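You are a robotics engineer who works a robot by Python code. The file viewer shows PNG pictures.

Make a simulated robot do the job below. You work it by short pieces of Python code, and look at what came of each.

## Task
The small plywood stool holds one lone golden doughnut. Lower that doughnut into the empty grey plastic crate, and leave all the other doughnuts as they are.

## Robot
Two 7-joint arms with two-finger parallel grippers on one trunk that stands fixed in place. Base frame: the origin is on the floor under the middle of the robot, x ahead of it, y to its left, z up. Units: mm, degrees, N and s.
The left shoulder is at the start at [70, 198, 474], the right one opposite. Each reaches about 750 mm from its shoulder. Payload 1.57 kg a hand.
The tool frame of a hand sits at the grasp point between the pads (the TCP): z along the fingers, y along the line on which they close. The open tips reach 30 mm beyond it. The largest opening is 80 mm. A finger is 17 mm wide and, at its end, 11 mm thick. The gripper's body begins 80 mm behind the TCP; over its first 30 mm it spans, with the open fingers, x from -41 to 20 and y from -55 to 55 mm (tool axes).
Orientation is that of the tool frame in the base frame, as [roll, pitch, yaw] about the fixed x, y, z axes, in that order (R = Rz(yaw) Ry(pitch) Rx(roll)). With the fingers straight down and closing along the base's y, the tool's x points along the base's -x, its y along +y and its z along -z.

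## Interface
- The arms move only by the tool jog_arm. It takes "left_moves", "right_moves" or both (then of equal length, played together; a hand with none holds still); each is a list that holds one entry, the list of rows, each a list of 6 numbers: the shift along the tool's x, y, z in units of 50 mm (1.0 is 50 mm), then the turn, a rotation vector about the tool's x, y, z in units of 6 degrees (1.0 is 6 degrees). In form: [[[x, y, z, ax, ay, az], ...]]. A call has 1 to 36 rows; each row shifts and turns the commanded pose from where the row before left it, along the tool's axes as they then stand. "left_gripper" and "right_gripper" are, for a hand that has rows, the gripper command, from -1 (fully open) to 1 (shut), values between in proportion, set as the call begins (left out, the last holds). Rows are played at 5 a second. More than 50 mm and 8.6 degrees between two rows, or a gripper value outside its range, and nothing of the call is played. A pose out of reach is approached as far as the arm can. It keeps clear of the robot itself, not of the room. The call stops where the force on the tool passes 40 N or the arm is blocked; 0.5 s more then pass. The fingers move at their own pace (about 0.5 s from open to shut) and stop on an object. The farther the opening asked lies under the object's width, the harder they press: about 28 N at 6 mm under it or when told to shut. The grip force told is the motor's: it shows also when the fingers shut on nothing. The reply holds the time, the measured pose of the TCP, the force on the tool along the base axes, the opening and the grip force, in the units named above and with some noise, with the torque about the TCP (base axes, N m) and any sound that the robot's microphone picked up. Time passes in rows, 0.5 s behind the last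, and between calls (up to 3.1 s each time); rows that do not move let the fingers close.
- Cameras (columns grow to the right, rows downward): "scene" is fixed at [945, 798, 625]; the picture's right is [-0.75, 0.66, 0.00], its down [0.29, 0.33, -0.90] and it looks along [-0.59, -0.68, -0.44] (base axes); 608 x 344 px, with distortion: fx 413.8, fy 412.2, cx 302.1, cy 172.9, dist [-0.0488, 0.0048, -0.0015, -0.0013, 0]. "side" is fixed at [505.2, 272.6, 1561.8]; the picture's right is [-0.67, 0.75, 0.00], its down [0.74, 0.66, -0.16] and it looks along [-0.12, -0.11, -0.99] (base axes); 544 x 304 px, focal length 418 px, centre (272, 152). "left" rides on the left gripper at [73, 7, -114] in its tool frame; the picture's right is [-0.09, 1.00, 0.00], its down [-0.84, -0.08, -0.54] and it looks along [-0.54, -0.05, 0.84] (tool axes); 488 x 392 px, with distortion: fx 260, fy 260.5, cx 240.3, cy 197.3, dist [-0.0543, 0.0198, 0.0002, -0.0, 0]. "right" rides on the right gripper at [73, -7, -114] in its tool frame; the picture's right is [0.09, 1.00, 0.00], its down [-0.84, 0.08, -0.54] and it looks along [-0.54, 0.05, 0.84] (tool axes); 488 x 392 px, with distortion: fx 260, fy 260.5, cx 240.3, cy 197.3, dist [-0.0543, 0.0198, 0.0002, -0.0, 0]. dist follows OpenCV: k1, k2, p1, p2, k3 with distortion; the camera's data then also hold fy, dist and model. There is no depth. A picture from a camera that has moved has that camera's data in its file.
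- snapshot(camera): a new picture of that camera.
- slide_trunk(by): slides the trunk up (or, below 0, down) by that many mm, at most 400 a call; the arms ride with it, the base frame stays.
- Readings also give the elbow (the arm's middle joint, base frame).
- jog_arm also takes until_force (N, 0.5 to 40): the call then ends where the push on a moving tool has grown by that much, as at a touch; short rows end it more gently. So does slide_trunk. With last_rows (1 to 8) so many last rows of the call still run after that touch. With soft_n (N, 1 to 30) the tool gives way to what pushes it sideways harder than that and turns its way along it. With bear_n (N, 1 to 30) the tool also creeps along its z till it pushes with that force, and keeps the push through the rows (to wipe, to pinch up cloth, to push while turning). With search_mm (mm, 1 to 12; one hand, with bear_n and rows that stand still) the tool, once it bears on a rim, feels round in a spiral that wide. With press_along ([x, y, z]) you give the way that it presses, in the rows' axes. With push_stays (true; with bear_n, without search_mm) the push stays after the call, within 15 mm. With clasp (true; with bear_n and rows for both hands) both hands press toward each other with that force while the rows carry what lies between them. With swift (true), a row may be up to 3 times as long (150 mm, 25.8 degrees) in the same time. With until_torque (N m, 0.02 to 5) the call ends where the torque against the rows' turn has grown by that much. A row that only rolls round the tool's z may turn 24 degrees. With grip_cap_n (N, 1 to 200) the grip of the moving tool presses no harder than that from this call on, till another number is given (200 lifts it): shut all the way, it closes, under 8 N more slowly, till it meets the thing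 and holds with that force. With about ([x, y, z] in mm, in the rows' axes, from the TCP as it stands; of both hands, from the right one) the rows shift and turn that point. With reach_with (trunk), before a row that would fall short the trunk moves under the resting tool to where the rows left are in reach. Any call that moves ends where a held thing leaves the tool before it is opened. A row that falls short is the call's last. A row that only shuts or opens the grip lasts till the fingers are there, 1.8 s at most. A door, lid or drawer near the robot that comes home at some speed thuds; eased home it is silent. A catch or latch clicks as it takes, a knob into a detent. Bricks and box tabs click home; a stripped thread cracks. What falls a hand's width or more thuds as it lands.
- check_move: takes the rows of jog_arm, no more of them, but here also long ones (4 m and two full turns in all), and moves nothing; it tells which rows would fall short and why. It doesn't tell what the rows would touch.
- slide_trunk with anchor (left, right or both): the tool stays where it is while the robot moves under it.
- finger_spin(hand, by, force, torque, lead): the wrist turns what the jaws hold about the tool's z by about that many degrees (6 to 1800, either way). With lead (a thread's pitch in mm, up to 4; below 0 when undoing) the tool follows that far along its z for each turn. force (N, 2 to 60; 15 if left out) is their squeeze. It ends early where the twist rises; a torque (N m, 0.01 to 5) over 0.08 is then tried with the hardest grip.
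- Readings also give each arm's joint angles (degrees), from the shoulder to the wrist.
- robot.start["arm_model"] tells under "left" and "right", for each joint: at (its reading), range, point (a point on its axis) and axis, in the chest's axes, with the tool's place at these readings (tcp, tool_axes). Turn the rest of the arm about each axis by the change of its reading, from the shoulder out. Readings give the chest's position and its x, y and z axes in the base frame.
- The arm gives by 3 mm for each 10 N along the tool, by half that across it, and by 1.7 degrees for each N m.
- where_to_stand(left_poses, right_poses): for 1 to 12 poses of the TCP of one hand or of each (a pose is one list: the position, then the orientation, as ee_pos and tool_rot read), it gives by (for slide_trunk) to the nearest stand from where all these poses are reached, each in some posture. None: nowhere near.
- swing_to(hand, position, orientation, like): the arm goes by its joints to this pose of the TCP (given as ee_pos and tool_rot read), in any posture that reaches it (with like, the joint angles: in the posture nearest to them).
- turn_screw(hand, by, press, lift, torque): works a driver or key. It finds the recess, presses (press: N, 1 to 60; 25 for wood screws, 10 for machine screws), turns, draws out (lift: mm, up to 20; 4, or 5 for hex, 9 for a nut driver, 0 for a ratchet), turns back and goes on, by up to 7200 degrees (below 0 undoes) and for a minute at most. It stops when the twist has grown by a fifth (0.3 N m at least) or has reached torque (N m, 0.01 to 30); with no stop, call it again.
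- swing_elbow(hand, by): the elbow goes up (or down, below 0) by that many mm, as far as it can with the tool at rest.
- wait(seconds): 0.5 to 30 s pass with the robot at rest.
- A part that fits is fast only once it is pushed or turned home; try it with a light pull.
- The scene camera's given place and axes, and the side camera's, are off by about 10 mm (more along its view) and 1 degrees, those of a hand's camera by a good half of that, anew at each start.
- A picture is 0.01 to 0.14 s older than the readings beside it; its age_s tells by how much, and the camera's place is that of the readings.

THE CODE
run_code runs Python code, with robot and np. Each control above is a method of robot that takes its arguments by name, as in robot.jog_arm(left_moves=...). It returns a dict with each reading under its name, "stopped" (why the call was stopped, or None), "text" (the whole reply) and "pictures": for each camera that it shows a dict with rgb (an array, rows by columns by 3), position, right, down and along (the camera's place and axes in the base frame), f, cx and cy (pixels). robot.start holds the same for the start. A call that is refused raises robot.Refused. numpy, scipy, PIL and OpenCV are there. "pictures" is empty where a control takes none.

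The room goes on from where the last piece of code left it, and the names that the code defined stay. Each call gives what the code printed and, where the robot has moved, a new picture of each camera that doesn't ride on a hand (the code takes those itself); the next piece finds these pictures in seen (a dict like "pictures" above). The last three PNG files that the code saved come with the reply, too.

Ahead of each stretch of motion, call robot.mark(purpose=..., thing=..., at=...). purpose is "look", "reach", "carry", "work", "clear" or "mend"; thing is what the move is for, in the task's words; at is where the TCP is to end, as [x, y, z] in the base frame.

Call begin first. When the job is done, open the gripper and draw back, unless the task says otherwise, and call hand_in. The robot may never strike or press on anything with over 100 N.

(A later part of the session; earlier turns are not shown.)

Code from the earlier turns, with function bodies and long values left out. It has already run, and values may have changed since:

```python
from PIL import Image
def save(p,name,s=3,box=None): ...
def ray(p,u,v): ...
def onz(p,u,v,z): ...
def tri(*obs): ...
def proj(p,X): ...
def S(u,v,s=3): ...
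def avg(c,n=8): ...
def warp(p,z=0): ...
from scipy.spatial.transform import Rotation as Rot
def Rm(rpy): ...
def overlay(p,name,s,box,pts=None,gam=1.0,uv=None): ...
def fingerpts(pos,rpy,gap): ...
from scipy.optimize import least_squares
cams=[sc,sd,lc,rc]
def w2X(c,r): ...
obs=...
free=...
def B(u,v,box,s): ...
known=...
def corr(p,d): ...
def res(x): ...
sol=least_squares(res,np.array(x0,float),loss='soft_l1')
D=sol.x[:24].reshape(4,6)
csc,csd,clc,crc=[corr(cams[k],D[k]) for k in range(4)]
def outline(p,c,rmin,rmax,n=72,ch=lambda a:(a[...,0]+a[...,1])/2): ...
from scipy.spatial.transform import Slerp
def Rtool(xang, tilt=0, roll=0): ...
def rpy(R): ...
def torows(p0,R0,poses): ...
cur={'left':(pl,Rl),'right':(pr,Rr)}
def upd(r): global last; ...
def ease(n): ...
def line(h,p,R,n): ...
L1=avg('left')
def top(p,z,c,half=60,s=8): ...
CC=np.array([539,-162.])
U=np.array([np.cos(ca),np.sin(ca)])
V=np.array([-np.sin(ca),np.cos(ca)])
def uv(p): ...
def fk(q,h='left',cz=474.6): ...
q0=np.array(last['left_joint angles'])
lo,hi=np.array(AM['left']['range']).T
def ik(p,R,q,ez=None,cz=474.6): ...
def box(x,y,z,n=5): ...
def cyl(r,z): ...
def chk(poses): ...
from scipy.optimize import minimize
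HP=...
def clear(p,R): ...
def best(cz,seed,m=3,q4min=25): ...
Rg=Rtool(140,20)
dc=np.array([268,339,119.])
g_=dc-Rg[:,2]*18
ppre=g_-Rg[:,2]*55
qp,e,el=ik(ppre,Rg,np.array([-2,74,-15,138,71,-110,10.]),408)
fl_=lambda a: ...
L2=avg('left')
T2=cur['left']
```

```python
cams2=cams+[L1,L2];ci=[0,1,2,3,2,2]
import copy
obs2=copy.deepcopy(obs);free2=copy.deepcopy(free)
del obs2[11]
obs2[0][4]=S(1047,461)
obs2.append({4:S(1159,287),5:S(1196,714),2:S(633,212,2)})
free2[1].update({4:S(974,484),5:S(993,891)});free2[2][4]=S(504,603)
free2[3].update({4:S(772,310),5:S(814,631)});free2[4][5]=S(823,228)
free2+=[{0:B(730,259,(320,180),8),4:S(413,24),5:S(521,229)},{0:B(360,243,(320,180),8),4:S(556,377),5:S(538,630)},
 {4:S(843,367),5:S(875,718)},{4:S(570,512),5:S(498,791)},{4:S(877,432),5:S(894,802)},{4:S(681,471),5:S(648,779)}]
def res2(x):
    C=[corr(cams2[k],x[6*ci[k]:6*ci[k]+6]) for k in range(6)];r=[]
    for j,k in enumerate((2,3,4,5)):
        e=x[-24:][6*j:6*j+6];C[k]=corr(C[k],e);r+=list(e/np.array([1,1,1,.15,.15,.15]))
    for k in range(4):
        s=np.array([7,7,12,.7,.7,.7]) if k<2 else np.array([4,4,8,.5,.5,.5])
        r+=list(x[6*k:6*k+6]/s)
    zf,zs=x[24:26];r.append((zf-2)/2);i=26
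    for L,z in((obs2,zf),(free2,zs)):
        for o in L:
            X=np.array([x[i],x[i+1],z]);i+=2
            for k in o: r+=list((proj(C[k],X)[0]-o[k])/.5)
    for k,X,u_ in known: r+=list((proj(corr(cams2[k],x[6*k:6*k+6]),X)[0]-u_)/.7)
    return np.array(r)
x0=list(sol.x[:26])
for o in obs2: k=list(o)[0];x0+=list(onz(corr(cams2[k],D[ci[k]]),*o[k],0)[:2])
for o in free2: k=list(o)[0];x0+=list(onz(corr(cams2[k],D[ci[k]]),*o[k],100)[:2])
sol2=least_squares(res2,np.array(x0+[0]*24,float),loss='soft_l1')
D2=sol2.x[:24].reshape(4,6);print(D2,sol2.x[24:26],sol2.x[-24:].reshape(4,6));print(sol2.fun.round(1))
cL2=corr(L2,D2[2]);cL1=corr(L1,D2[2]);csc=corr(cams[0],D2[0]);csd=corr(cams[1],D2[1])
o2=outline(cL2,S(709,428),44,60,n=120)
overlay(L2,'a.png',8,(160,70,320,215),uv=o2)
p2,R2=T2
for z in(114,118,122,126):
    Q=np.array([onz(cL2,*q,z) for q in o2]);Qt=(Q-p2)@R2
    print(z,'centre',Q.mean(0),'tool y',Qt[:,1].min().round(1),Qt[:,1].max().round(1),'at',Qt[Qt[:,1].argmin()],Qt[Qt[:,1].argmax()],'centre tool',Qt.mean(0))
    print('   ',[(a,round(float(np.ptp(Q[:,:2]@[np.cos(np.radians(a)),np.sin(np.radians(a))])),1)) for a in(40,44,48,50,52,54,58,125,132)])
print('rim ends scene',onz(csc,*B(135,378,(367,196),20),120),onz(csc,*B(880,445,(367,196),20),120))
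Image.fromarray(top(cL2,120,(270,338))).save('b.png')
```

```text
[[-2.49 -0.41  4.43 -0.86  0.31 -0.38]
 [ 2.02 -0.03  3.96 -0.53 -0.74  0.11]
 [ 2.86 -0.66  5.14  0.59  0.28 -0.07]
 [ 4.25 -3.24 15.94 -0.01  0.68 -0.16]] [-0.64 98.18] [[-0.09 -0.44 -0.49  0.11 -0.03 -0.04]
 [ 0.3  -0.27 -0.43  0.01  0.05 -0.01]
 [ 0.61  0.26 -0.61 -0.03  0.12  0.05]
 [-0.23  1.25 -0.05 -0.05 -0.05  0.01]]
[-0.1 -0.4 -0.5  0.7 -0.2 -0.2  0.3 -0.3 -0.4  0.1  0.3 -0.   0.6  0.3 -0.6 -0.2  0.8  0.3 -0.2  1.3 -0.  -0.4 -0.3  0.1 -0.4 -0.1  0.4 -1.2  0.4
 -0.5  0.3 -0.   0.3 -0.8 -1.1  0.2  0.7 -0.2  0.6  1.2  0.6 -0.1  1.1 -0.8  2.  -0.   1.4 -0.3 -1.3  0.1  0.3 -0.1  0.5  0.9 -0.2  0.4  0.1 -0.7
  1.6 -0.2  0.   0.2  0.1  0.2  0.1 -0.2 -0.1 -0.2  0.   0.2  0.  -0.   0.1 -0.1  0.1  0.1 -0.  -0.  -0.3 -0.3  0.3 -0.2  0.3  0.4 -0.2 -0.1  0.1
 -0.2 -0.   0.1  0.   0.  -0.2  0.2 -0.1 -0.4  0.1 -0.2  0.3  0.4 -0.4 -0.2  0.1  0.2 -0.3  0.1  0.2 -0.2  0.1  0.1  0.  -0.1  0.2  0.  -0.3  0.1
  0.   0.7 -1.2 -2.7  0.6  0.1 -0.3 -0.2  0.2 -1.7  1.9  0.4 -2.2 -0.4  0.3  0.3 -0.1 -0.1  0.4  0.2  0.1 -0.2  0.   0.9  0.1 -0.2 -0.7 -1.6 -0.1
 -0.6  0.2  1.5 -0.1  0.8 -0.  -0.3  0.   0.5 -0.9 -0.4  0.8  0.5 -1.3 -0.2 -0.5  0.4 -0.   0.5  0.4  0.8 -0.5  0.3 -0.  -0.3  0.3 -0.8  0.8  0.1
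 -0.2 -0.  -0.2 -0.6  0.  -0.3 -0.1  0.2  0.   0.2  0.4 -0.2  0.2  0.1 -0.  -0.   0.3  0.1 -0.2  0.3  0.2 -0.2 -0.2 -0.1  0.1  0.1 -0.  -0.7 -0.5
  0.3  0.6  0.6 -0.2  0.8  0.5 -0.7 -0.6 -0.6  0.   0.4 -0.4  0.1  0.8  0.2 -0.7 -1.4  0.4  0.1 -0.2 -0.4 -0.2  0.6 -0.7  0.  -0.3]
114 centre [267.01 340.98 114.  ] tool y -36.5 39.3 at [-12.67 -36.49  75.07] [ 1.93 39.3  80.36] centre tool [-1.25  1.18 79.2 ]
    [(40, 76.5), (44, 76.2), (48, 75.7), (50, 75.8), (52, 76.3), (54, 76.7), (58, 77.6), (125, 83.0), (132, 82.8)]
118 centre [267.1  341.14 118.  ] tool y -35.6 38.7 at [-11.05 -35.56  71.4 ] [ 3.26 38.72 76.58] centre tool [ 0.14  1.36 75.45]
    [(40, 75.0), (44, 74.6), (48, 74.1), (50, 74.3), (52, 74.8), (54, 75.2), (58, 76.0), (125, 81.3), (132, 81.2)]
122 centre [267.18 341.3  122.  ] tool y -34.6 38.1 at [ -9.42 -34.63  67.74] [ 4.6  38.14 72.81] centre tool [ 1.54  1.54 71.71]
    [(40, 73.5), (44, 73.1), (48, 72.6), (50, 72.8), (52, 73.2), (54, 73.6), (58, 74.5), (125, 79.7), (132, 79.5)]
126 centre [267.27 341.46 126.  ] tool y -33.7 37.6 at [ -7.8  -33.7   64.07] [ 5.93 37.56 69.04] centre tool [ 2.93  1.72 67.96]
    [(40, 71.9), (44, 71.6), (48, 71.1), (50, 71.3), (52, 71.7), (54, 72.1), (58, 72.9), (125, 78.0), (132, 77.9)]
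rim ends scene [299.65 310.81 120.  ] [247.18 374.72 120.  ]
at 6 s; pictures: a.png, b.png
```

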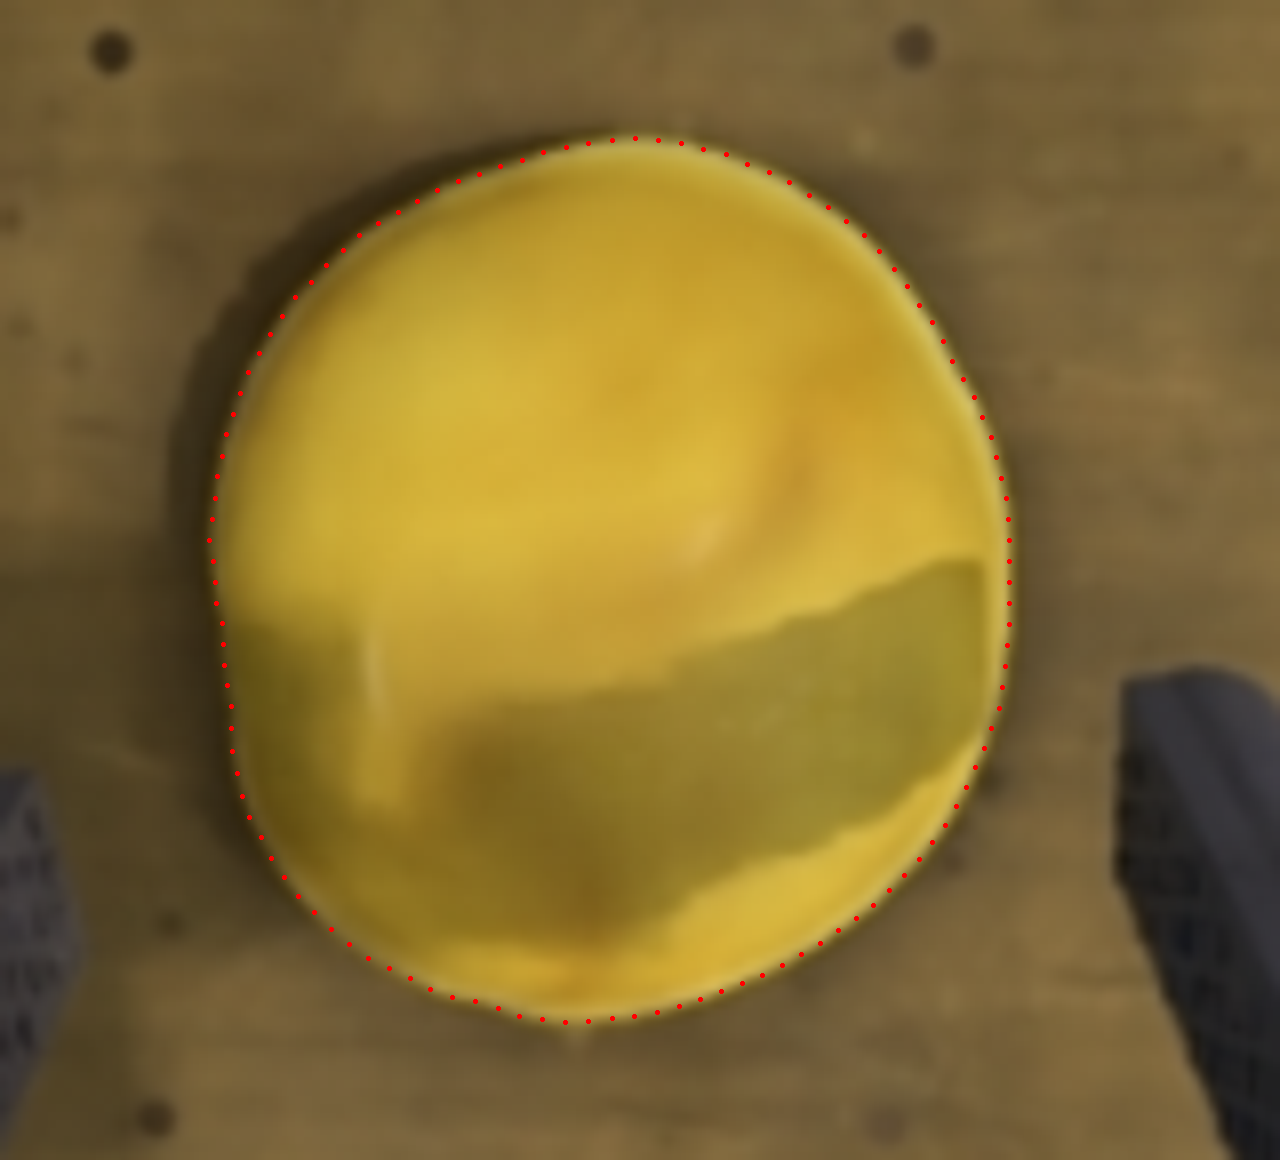

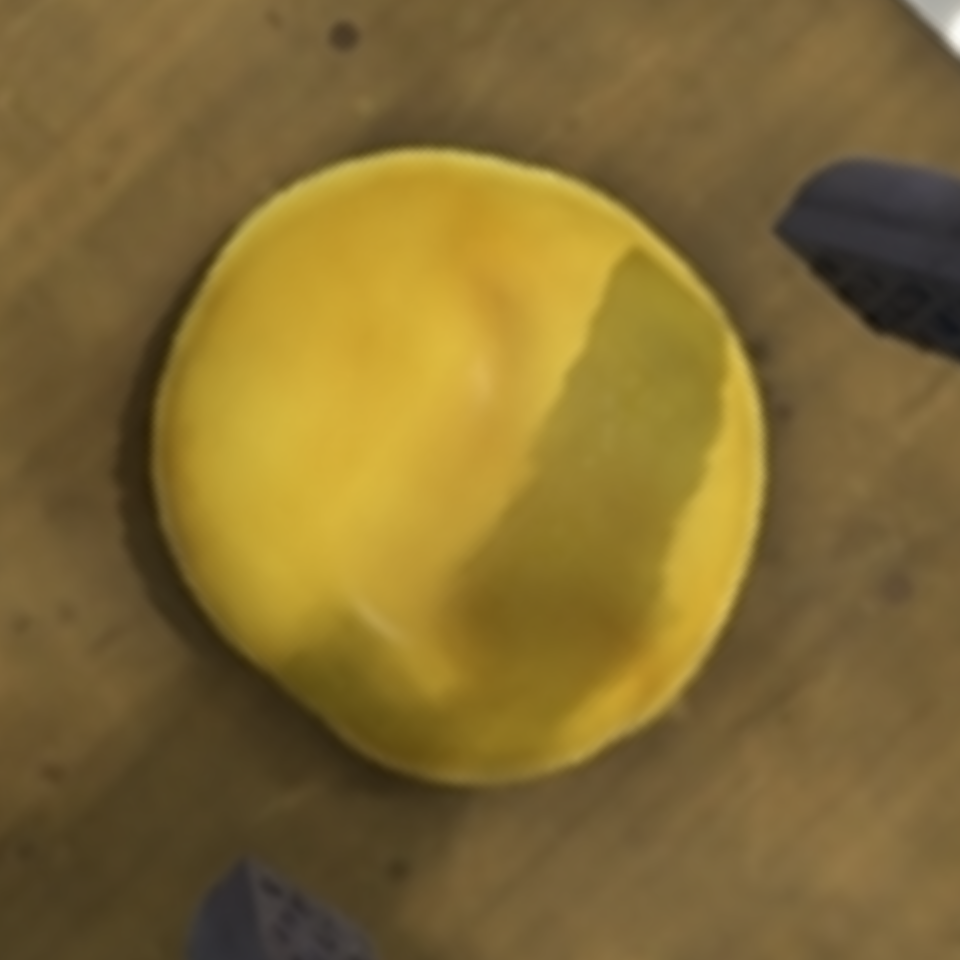

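```python
from scipy.interpolate import PchipInterpolator, CubicSpline
Rg=Rtool(139,20);G=p2+R2@np.array([-0.5,1.4,58]);print(G)
print('rim',[uv(onz(csd,*S(*q),145)).round() for q in[(402,560),(622,578),(652,281),(640,430)]])
def carry(G,xa=-45,t=20,u=-45,v=12,n=30,zend=46):
    Rp=Rtool(xa,t);pp=np.r_[CC+u*U+v*V,zend]-Rp[:,2]*20
    Wp=np.array([[*G,139,20],[G[0]+14,G[1]-5,185,134,20],[400,255,232,85,20],[485,80,238,18,20],[*(pp[:2]+V*62+U*25),215,xa+10,t],[*(pp[:2]+V*14+U*4),135,xa,t],[*pp,xa,t]])
    k=np.array([0,4,11,19.5,26.5,30,34.]);k=k/k[-1]
    f=CubicSpline(k,Wp,bc_type='clamped')
    return [(w[:3],Rtool(w[3],w[4])) for w in f(np.arange(1,n+1)/n)]
def rightaway(n,m=16):
    p0,R0=cur['right'];sl=Slerp([0,1],Rot.from_matrix([R0,Rtool(165)]));s=list(ease(m))+[1]*(n-m)
    return [(p0+(np.array([445,-320,395])-p0)*a,sl(min(a,1)).as_matrix()) for a in s]
for xa,t,u,v in[(-45,20,-45,15),(-42,23,-30,10),(-42,23,-10,14),(-42,23,-60,8)]:
    ps=[(G,Rg)]+carry(G,xa,t,u,v,n=34);ps.append((ps[-1][0]-[0,0,26],ps[-1][1]))
    rows=torows(*cur['left'],ps);a=np.array(rows)[1:]
    print(xa,t,u,v,'max',np.linalg.norm(a[:,:3],axis=1).max()*50,np.linalg.norm(a[:,3:],axis=1).max()*6,[round(clear(*x)) for x in ps[18:]])
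    print(robot.check_move(left_moves=[rows],right_moves=[torows(*cur['right'],rightaway(36))])['text'])
```

```text
[272.14 336.96 134.19]
rim [array([ 172., -127.]), array([174., 124.]), array([-173.,  125.]), array([  4., 128.])]
-45 20 -45 15 max 29.04237885800901 8.539211241473238 [58, 59, 61, 63, 64, 64, 61, 55, 47, 47, 56, 62, 54, 37, 32, 28, 27, 22]
left hand would fall short: row 36 (row 36: the arm would meet the robot's body; short by 9.0 mm and 0.0 degrees; no clear posture reaches the last pose from here; it does with the tool turned by [-21.0, -21.0, 0.0] degrees about the base axes; with reach_with the robot looks for a place from which the rows are in reach)
-42 23 -30 10 max 28.2497542122074 8.402327771675221 [58, 59, 61, 63, 64, 64, 61, 55, 48, 50, 58, 62, 51, 36, 30, 26, 24, 20]
every row is in reach
-42 23 -10 14 max 28.329323983779254 8.402327771675221 [58, 59, 61, 63, 64, 64, 61, 55, 47, 47, 55, 59, 49, 32, 27, 22, 20, 16]
every row is in reach
-42 23 -60 8 max 31.632747119035486 8.402327771675221 [58, 59, 61, 63, 64, 64, 61, 55, 49, 52, 60, 62, 52, 37, 32, 28, 26, 22]
left hand would fall short: row 36 (row 36: the arm would meet the robot's body; short by 8.0 mm and 0.0 degrees; no clear posture reaches the last pose from here; it does with the tool turned by [-20.0, -22.0, 0.0] degrees about the base axes; with reach_with the robot looks for a place from which the rows are in reach)
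at 6 s; pictures: scene, side
```

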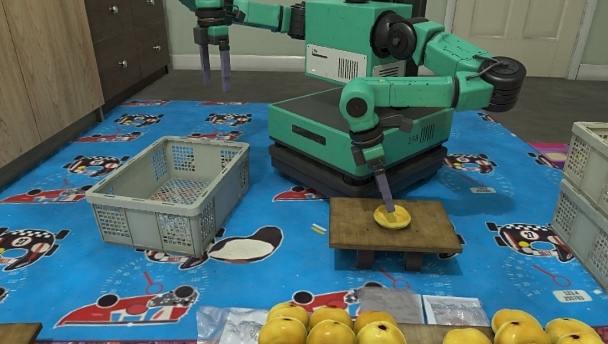

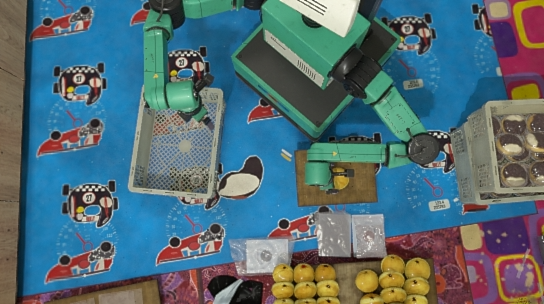

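```python
p0,R0=cur['left']
ps=[(G-Rg[:,2]*d,Rg) for d in(46,34,22,12,5,0)]
rows=torows(p0,R0,ps)
c=robot.check_move(left_moves=[rows])['text'];print(c)
if c.startswith('every'):
    robot.mark(purpose='reach',thing='lone golden doughnut on the stool',at=fl_(G))
    upd(robot.jog_arm(left_moves=[rows],until_force=4))
    L3=avg('left',4);T3=cur['left'];save(L3,'c.png',3)
    save(avg('scene',4),'a.png',8,(320,160,480,280))
```

```text
every row is in reach
time: 8.6
left_ee_pos: [274.5, 336.8, 132.3]
left_tool_rot: [-179.8, -19.9, 139.0]
left_ft_force: [-0.2, 0.8, 0.4]
left_moment: [-0.02, 0.0, 0.0]
left_finger_gap: 79.7
left_finger_force: 0.0
left_joint angles: [-10.0, 79.5, -20.7, 134.1, 63.2, -95.9, 7.6]
left_elbow: [84.7, 442.1, 414.5]
right_ee_pos: [440.6, -91.1, 383.0]
right_tool_rot: [-179.8, -0.1, 180.0]
right_ft_force: [0.4, -0.6, -0.7]
right_moment: [-0.04, 0.02, -0.02]
right_finger_gap: 79.8
right_finger_force: 0.0
right_joint angles: [99.9, 35.3, -80.9, 83.6, -83.4, 105.5, -130.1]
right_elbow: [286.6, -319.1, 513.3]
left joints allow a turn about the tool's z of: [180.0, -170.0]
trunk travel left (down, up): [-48.0, 892.0]
chest position: [0.8, -0.3, 472.2]
chest axes: [[1.0, 0.0, -0.0022], [0.0, 1.0, -0.0006], [0.0022, 0.0006, 1.0]]
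at 9 s; pictures: scene, side, c.png, a.png
```

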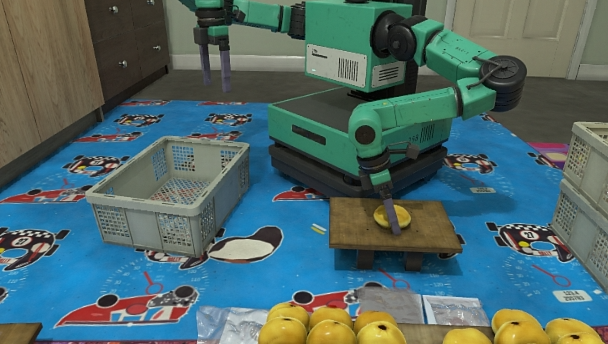

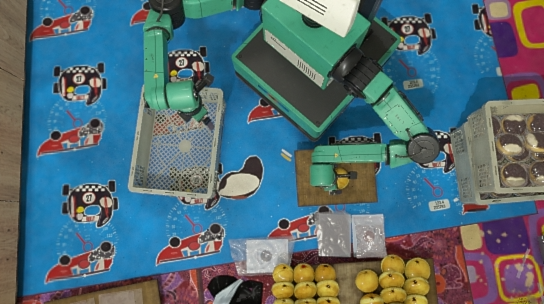

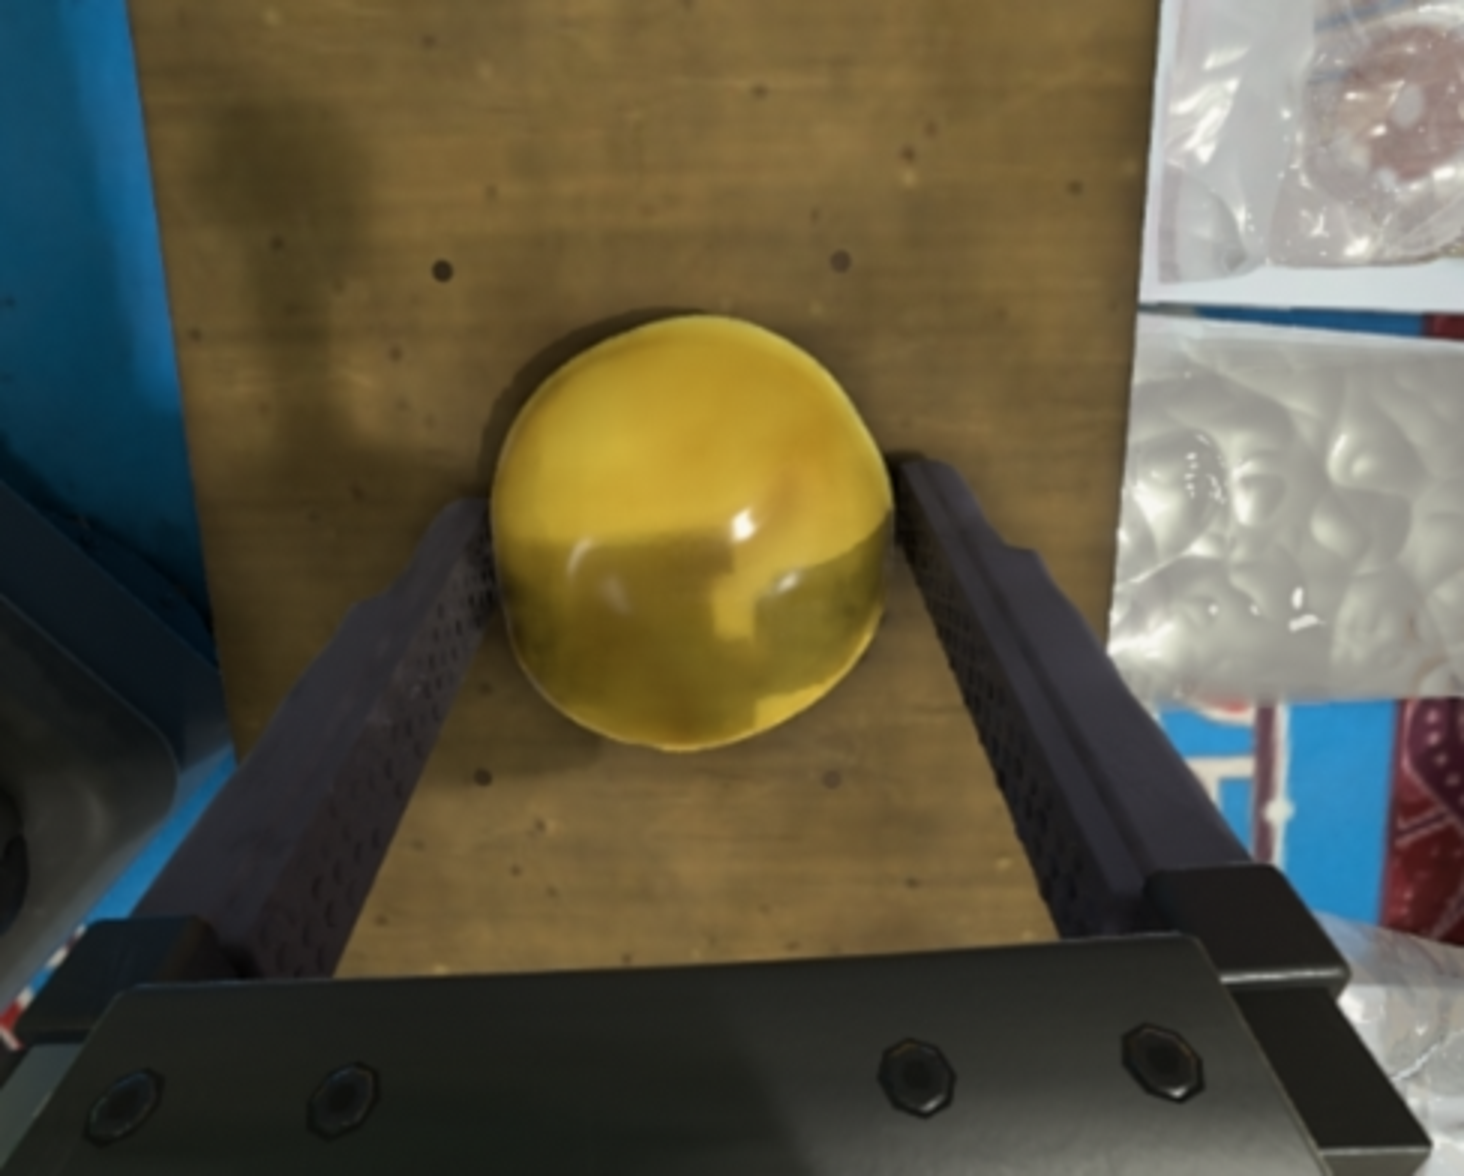

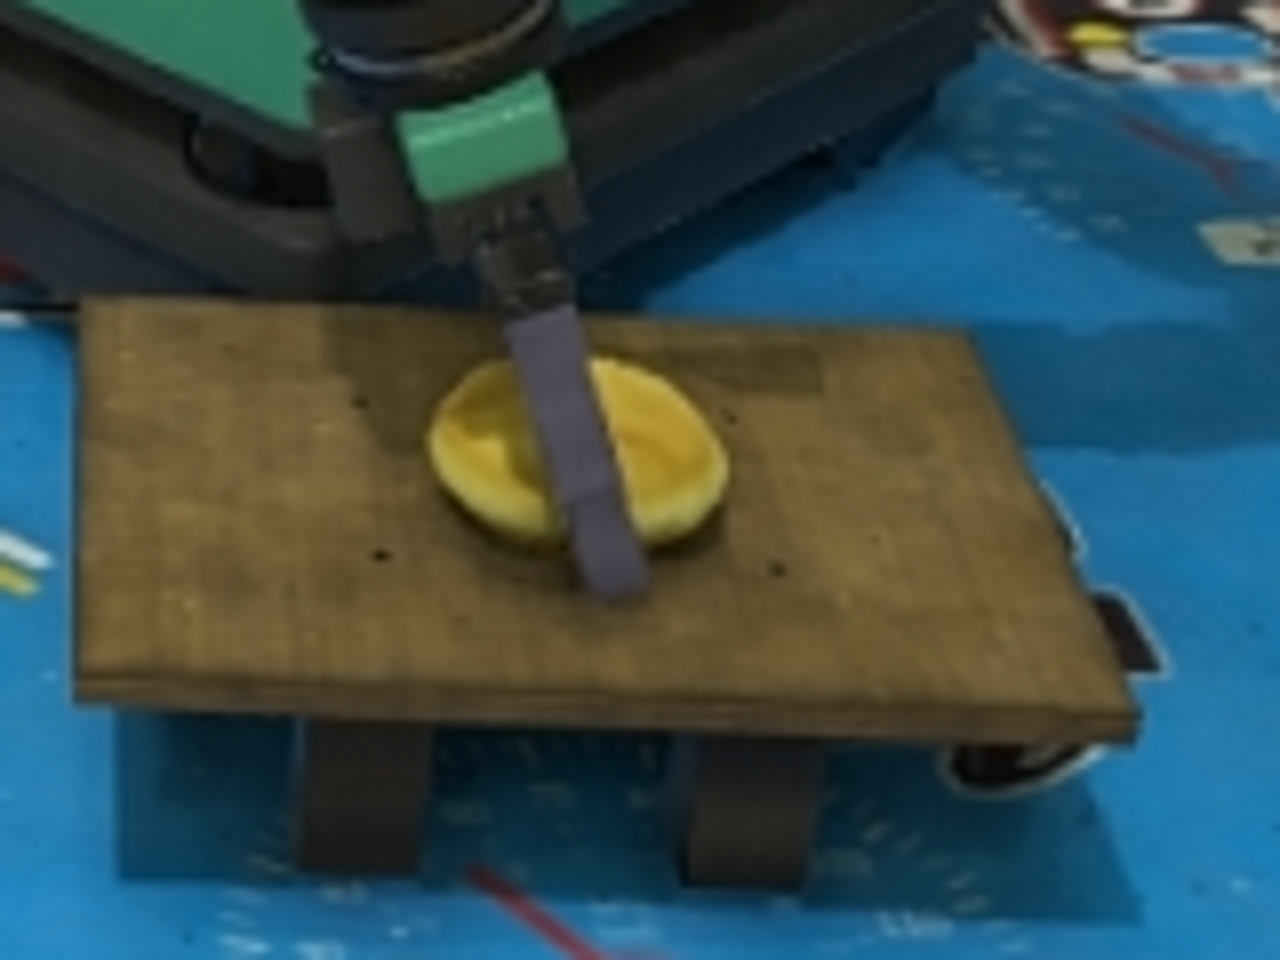

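```python
upd(robot.jog_arm(left_moves=[[[0]*6]],left_gripper=1,grip_cap_n=7.5))
L4=avg('left',4);T4=cur['left'];save(L4,'c.png',2)
ps=carry(cur['left'][0],-42,23,-28,10,n=35,zend=50)
rows=torows(*cur['left'],ps);rrows=torows(*cur['right'],rightaway(35))
a=np.array(rows);print(np.linalg.norm(a[:,:3],axis=1)*50,np.linalg.norm(a[:,3:],axis=1)*6)
for p,R in ps[::2]: d=p+18*R[:,2];print(d.round(),uv(d).round(),round(clear(p,R)))
print(robot.check_move(left_moves=[rows],right_moves=[rrows])['text'])
```

```text
time: 13.9
left_ee_pos: [273.7, 336.3, 132.9]
left_tool_rot: [-180.0, -20.3, 139.2]
left_ft_force: [-0.4, 0.9, -0.2]
left_mean force: [0.0, -0.07, 0.25]
left_moment: [0.03, 0.03, 0.01]
left_finger_gap: 27.3
left_finger_force: 4.6
left_joint angles: [-8.9, 78.4, -21.4, 133.9, 62.6, -97.4, 7.7]
left_elbow: [87.4, 440.4, 412.0]
right_ee_pos: [440.6, -91.1, 383.0]
right_tool_rot: [-179.8, -0.1, 180.0]
right_ft_force: [0.2, -0.6, -0.1]
right_mean force: [0.11, 0.01, -0.06]
right_moment: [0.04, 0.01, 0.01]
right_finger_gap: 79.8
right_finger_force: 0.0
right_joint angles: [99.9, 35.2, -80.9, 83.6, -83.4, 105.5, -130.1]
right_elbow: [286.6, -319.1, 513.3]
left joints allow a turn about the tool's z of: [180.0, -170.0]
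trunk travel left (down, up): [-48.0, 892.0]
chest position: [0.8, -0.3, 472.2]
chest axes: [[1.0, 0.0, -0.0022], [0.0, 1.0, -0.0007], [0.0022, 0.0007, 1.0]]
[ 4.91 12.48 16.81 18.27 18.05 18.45 19.55 20.8  21.86 22.54 22.74 22.46 22.1  21.9  21.88 22.06 22.44 23.03 23.85 24.89 26.06 26.83 27.01 26.64
 25.89 25.1  24.81 25.61 26.88 27.46 26.9  24.86 20.75 14.28  5.33] [0.44 0.58 1.38 2.53 3.96 5.27 6.34 7.17 7.75 8.09 8.18 8.05 7.85 7.7  7.59 7.52 7.5  7.53 7.6  7.72 7.86 7.87 7.72 7.39 6.89 6.22 5.38 4.39 3.35
 2.34 1.36 0.48 0.09 0.31 0.18]
[270. 340. 121.] [ 92. 563.] -40
[275. 339. 150.] [ 96. 558.] -12
[293. 331. 180.] [105. 541.] 19
[322. 316. 200.] [119. 512.] 38
[358. 294. 210.] [134. 472.] 49
[395. 266. 215.] [146. 427.] 53
[427. 234. 216.] [152. 382.] 55
[454. 197. 217.] [151. 337.] 56
[474. 156. 218.] [142. 292.] 56
[487. 109. 219.] [124. 247.] 58
[493.  57. 223.] [ 97. 202.] 62
[493.   2. 226.] [ 63. 158.] 65
[492. -52. 222.] [ 29. 116.] 60
[492. -99. 203.] [ 1. 78.] 48
[ 498. -135.  164.] [-16.  46.] 59
[ 505. -158.  116.] [-24.  24.] 49
[ 509. -168.   71.] [-28.  13.] 31
[ 510. -171.   52.] [-28.  11.] 26
every row is in reach
at 14 s; pictures: scene, side, c.png
```

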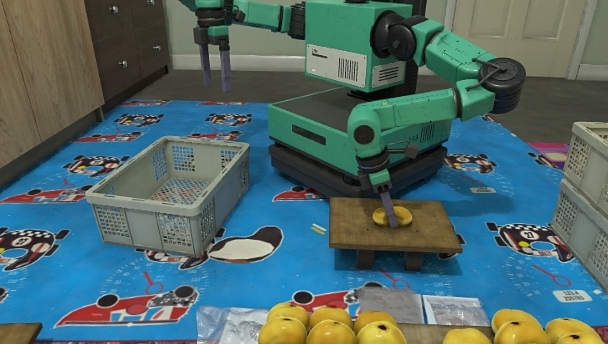

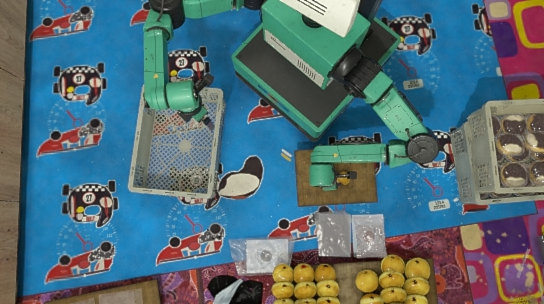

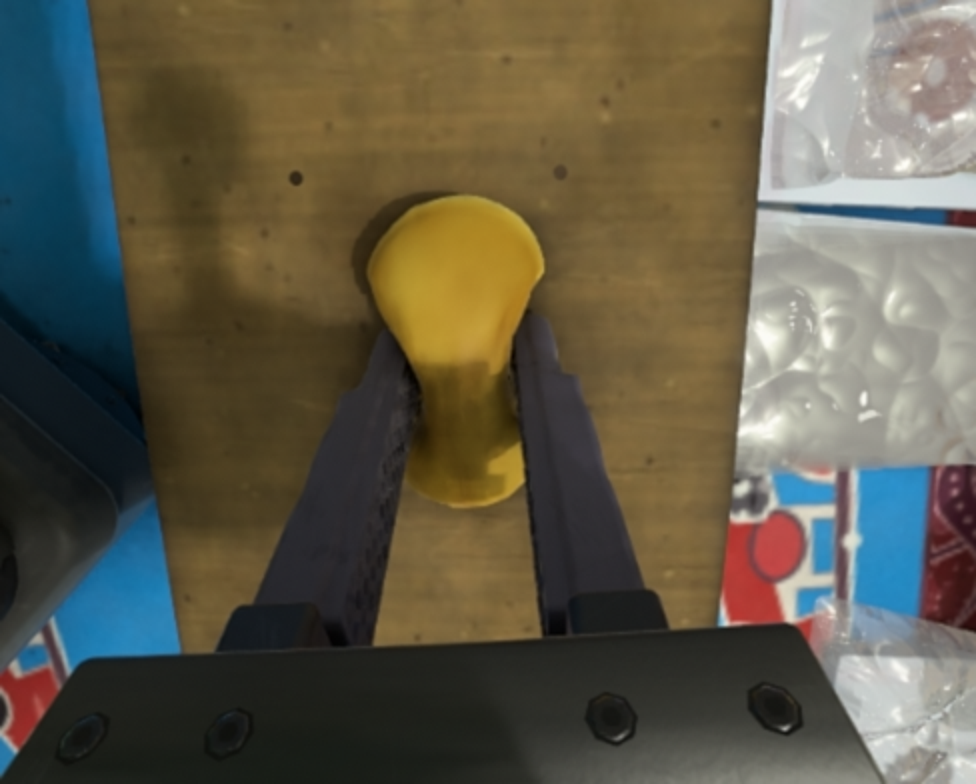

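```python
robot.mark(purpose='mend',thing='lone golden doughnut (ease the grip)',at=fl_(cur['left'][0]))
upd(robot.jog_arm(left_moves=[[[0]*6]],left_gripper=-0.4))
L5=avg('left',4);T5=cur['left'];save(L5,'c.png',2)
save(avg('scene',4),'a.png',8,(320,160,480,280))
```

```text
time: 14.7
left_ee_pos: [273.5, 336.5, 132.6]
left_tool_rot: [179.9, -20.3, 139.2]
left_ft_force: [0.3, 0.0, -0.2]
left_mean force: [-0.11, -0.08, 0.25]
left_moment: [0.01, -0.05, 0.02]
left_finger_gap: 56.2
left_finger_force: 0.1
left_joint angles: [-9.0, 78.4, -21.5, 133.9, 62.5, -97.3, 7.8]
left_elbow: [87.4, 440.4, 412.0]
right_ee_pos: [440.6, -91.1, 383.0]
right_tool_rot: [-179.8, -0.1, 180.0]
right_ft_force: [-0.1, -0.3, 0.6]
right_mean force: [0.04, -0.24, 0.21]
right_moment: [0.04, -0.03, 0.01]
right_finger_gap: 79.8
right_finger_force: 0.1
right_joint angles: [99.9, 35.3, -80.9, 83.6, -83.4, 105.5, -130.1]
right_elbow: [286.6, -319.1, 513.3]
left joints allow a turn about the tool's z of: [180.0, -170.0]
trunk travel left (down, up): [-48.0, 892.0]
chest position: [0.8, -0.3, 472.2]
chest axes: [[1.0, 0.0, -0.0022], [0.0, 1.0, -0.0007], [0.0022, 0.0007, 1.0]]
at 15 s; pictures: scene, side, c.png, a.png
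```

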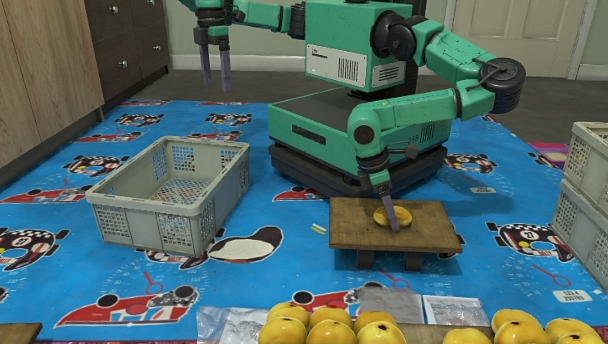

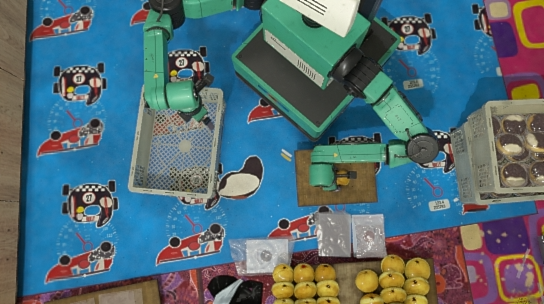

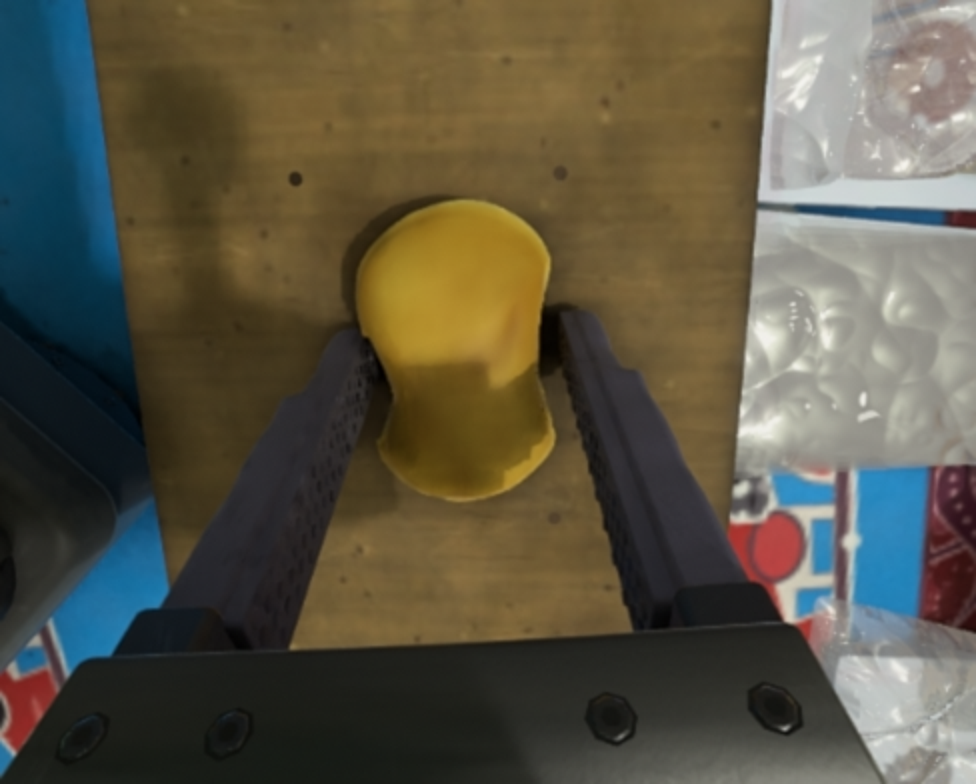

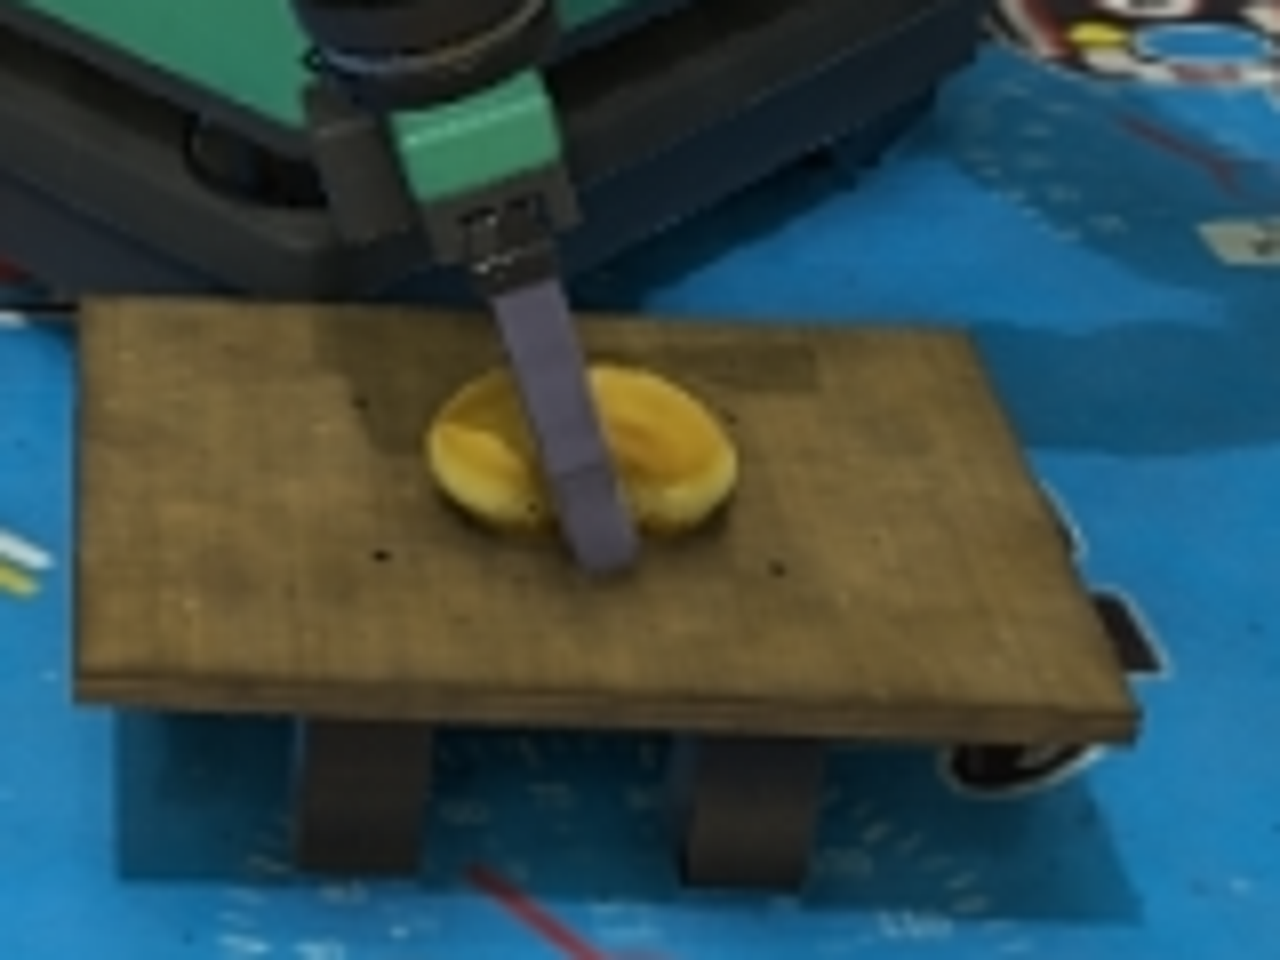

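```python
upd(robot.wait(seconds=2))
L6=avg('left',4);save(L6,'c.png',2)
```

```text
time: 16.7
left_ee_pos: [273.5, 336.5, 132.5]
left_tool_rot: [179.9, -20.3, 139.2]
left_ft_force: [0.3, 0.8, -0.2]
left_mean force: [0.2, -0.05, -0.29]
left_moment: [-0.01, 0.01, 0.03]
left_finger_gap: 56.2
left_finger_force: 0.0
left_joint angles: [-9.0, 78.4, -21.4, 133.9, 62.5, -97.3, 7.8]
left_elbow: [87.4, 440.4, 412.0]
right_ee_pos: [440.6, -91.1, 383.0]
right_tool_rot: [-179.8, -0.1, 180.0]
right_ft_force: [-0.3, 0.1, 0.5]
right_mean force: [-0.12, 0.03, -0.26]
right_moment: [0.0, 0.03, -0.03]
right_finger_gap: 79.8
right_finger_force: 0.1
right_joint angles: [99.9, 35.3, -80.9, 83.6, -83.4, 105.5, -130.1]
right_elbow: [286.6, -319.1, 513.3]
trunk travel left (down, up): [-48.0, 892.0]
chest position: [0.8, -0.3, 472.2]
chest axes: [[1.0, 0.0, -0.0022], [0.0, 1.0, -0.0007], [0.0022, 0.0007, 1.0]]
at 17 s; pictures: scene, side, c.png
```

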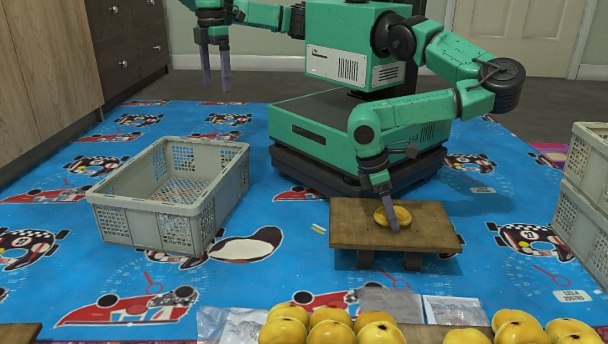

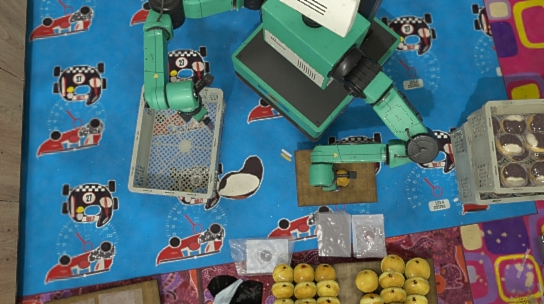

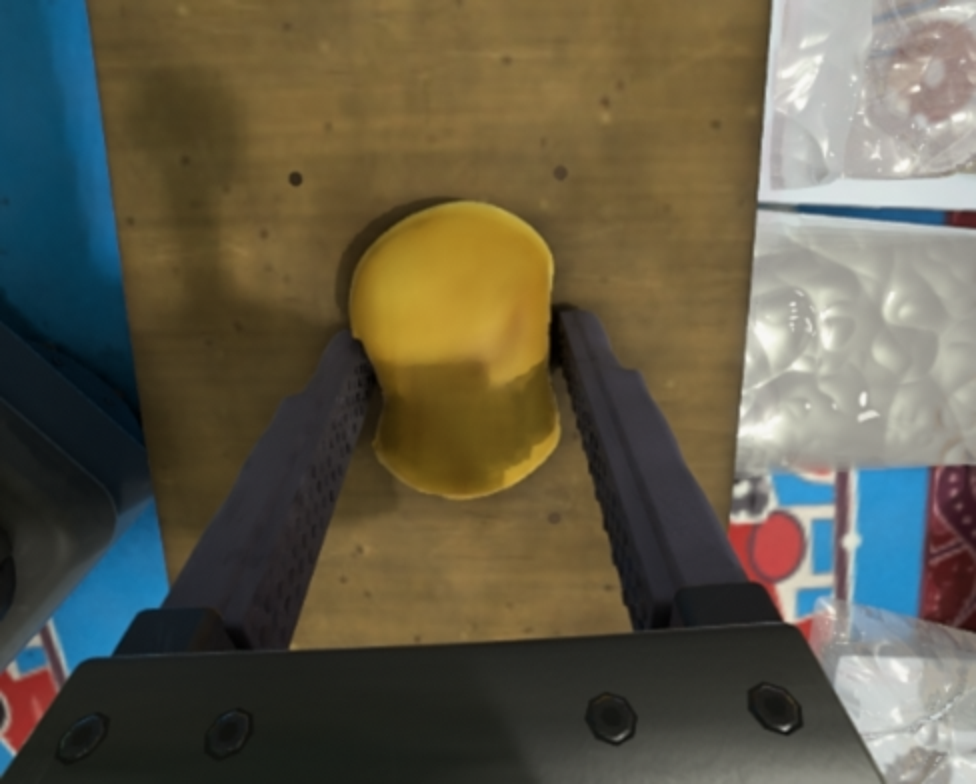

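```python
def upd(r,keys=('time','left_ee_pos','left_tool_rot','left_ft_force','left_mean force','left_finger_gap','left_finger_force','left_joint angles','stopped'),full=False):
    global last;last=r
    for h in('left','right'):
        if h+'_ee_pos' in r: cur[h]=(np.array(r[h+'_ee_pos'],float),Rm(r[h+'_tool_rot']))
    print(r['text'] if full else {k:r.get(k) for k in keys})
upd(robot.wait(seconds=6))
L7=avg('left',4);save(L7,'c.png',2)
```

```text
{'time': 22.7, 'left_ee_pos': [273.5, 336.5, 132.5], 'left_tool_rot': [179.9, -20.3, 139.2], 'left_ft_force': [0.4, 0.0, 0.4], 'left_mean force': [-0.04, 0.02, -0.01], 'left_finger_gap': 56.2, 'left_finger_force': 0.0, 'left_joint angles': [-9.0, 78.4, -21.4, 133.9, 62.4, -97.3, 7.8], 'stopped': None}
at 23 s; pictures: scene, side, c.png
```

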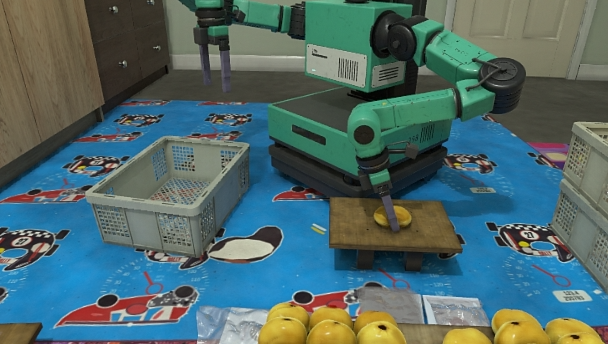

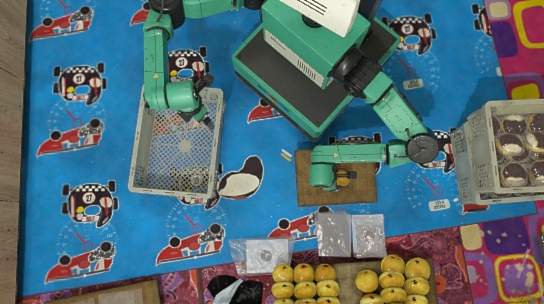

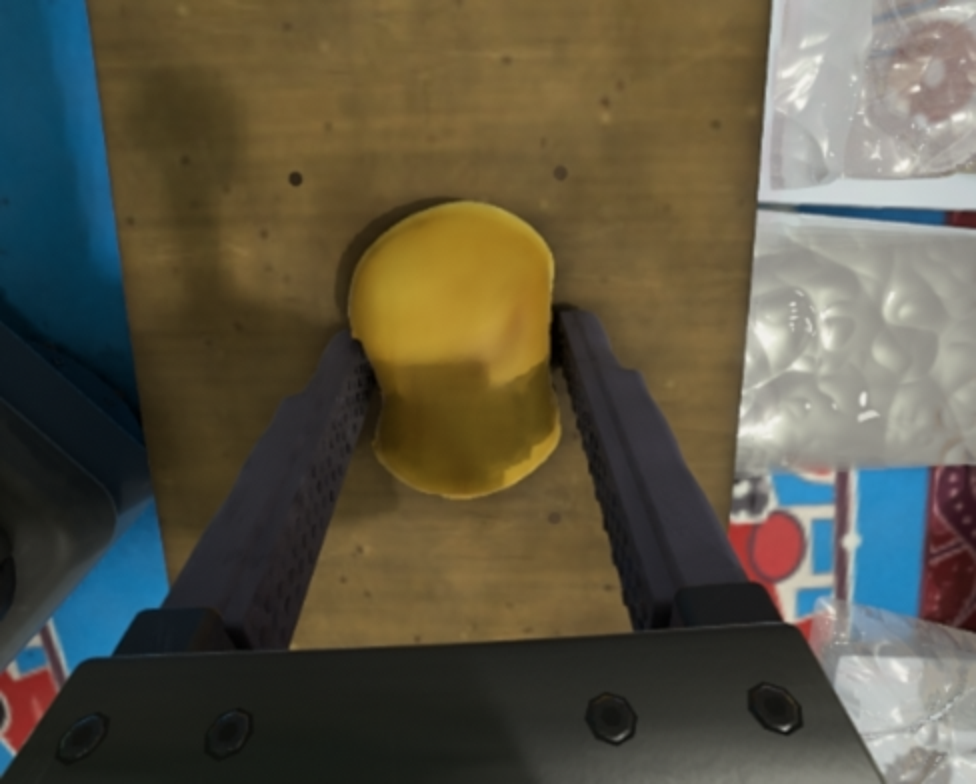

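```python
robot.mark(purpose='reach',thing='lone golden doughnut on the stool',at=fl_(cur['left'][0]))
upd(robot.jog_arm(left_moves=[[[0]*6]],left_gripper=0.0))
L8=avg('left',4);save(L8,'c.png',2)
```

```text
{'time': 24.5, 'left_ee_pos': [273.8, 336.7, 132.7], 'left_tool_rot': [-179.7, -20.1, 139.0], 'left_ft_force': [-0.2, -0.2, -0.4], 'left_mean force': [0.0, 0.08, 0.19], 'left_finger_gap': 39.0, 'left_finger_force': 3.0, 'left_joint angles': [-9.2, 78.8, -21.0, 133.8, 63.1, -96.8, 7.4], 'stopped': None}
at 25 s; pictures: scene, side, c.png
```

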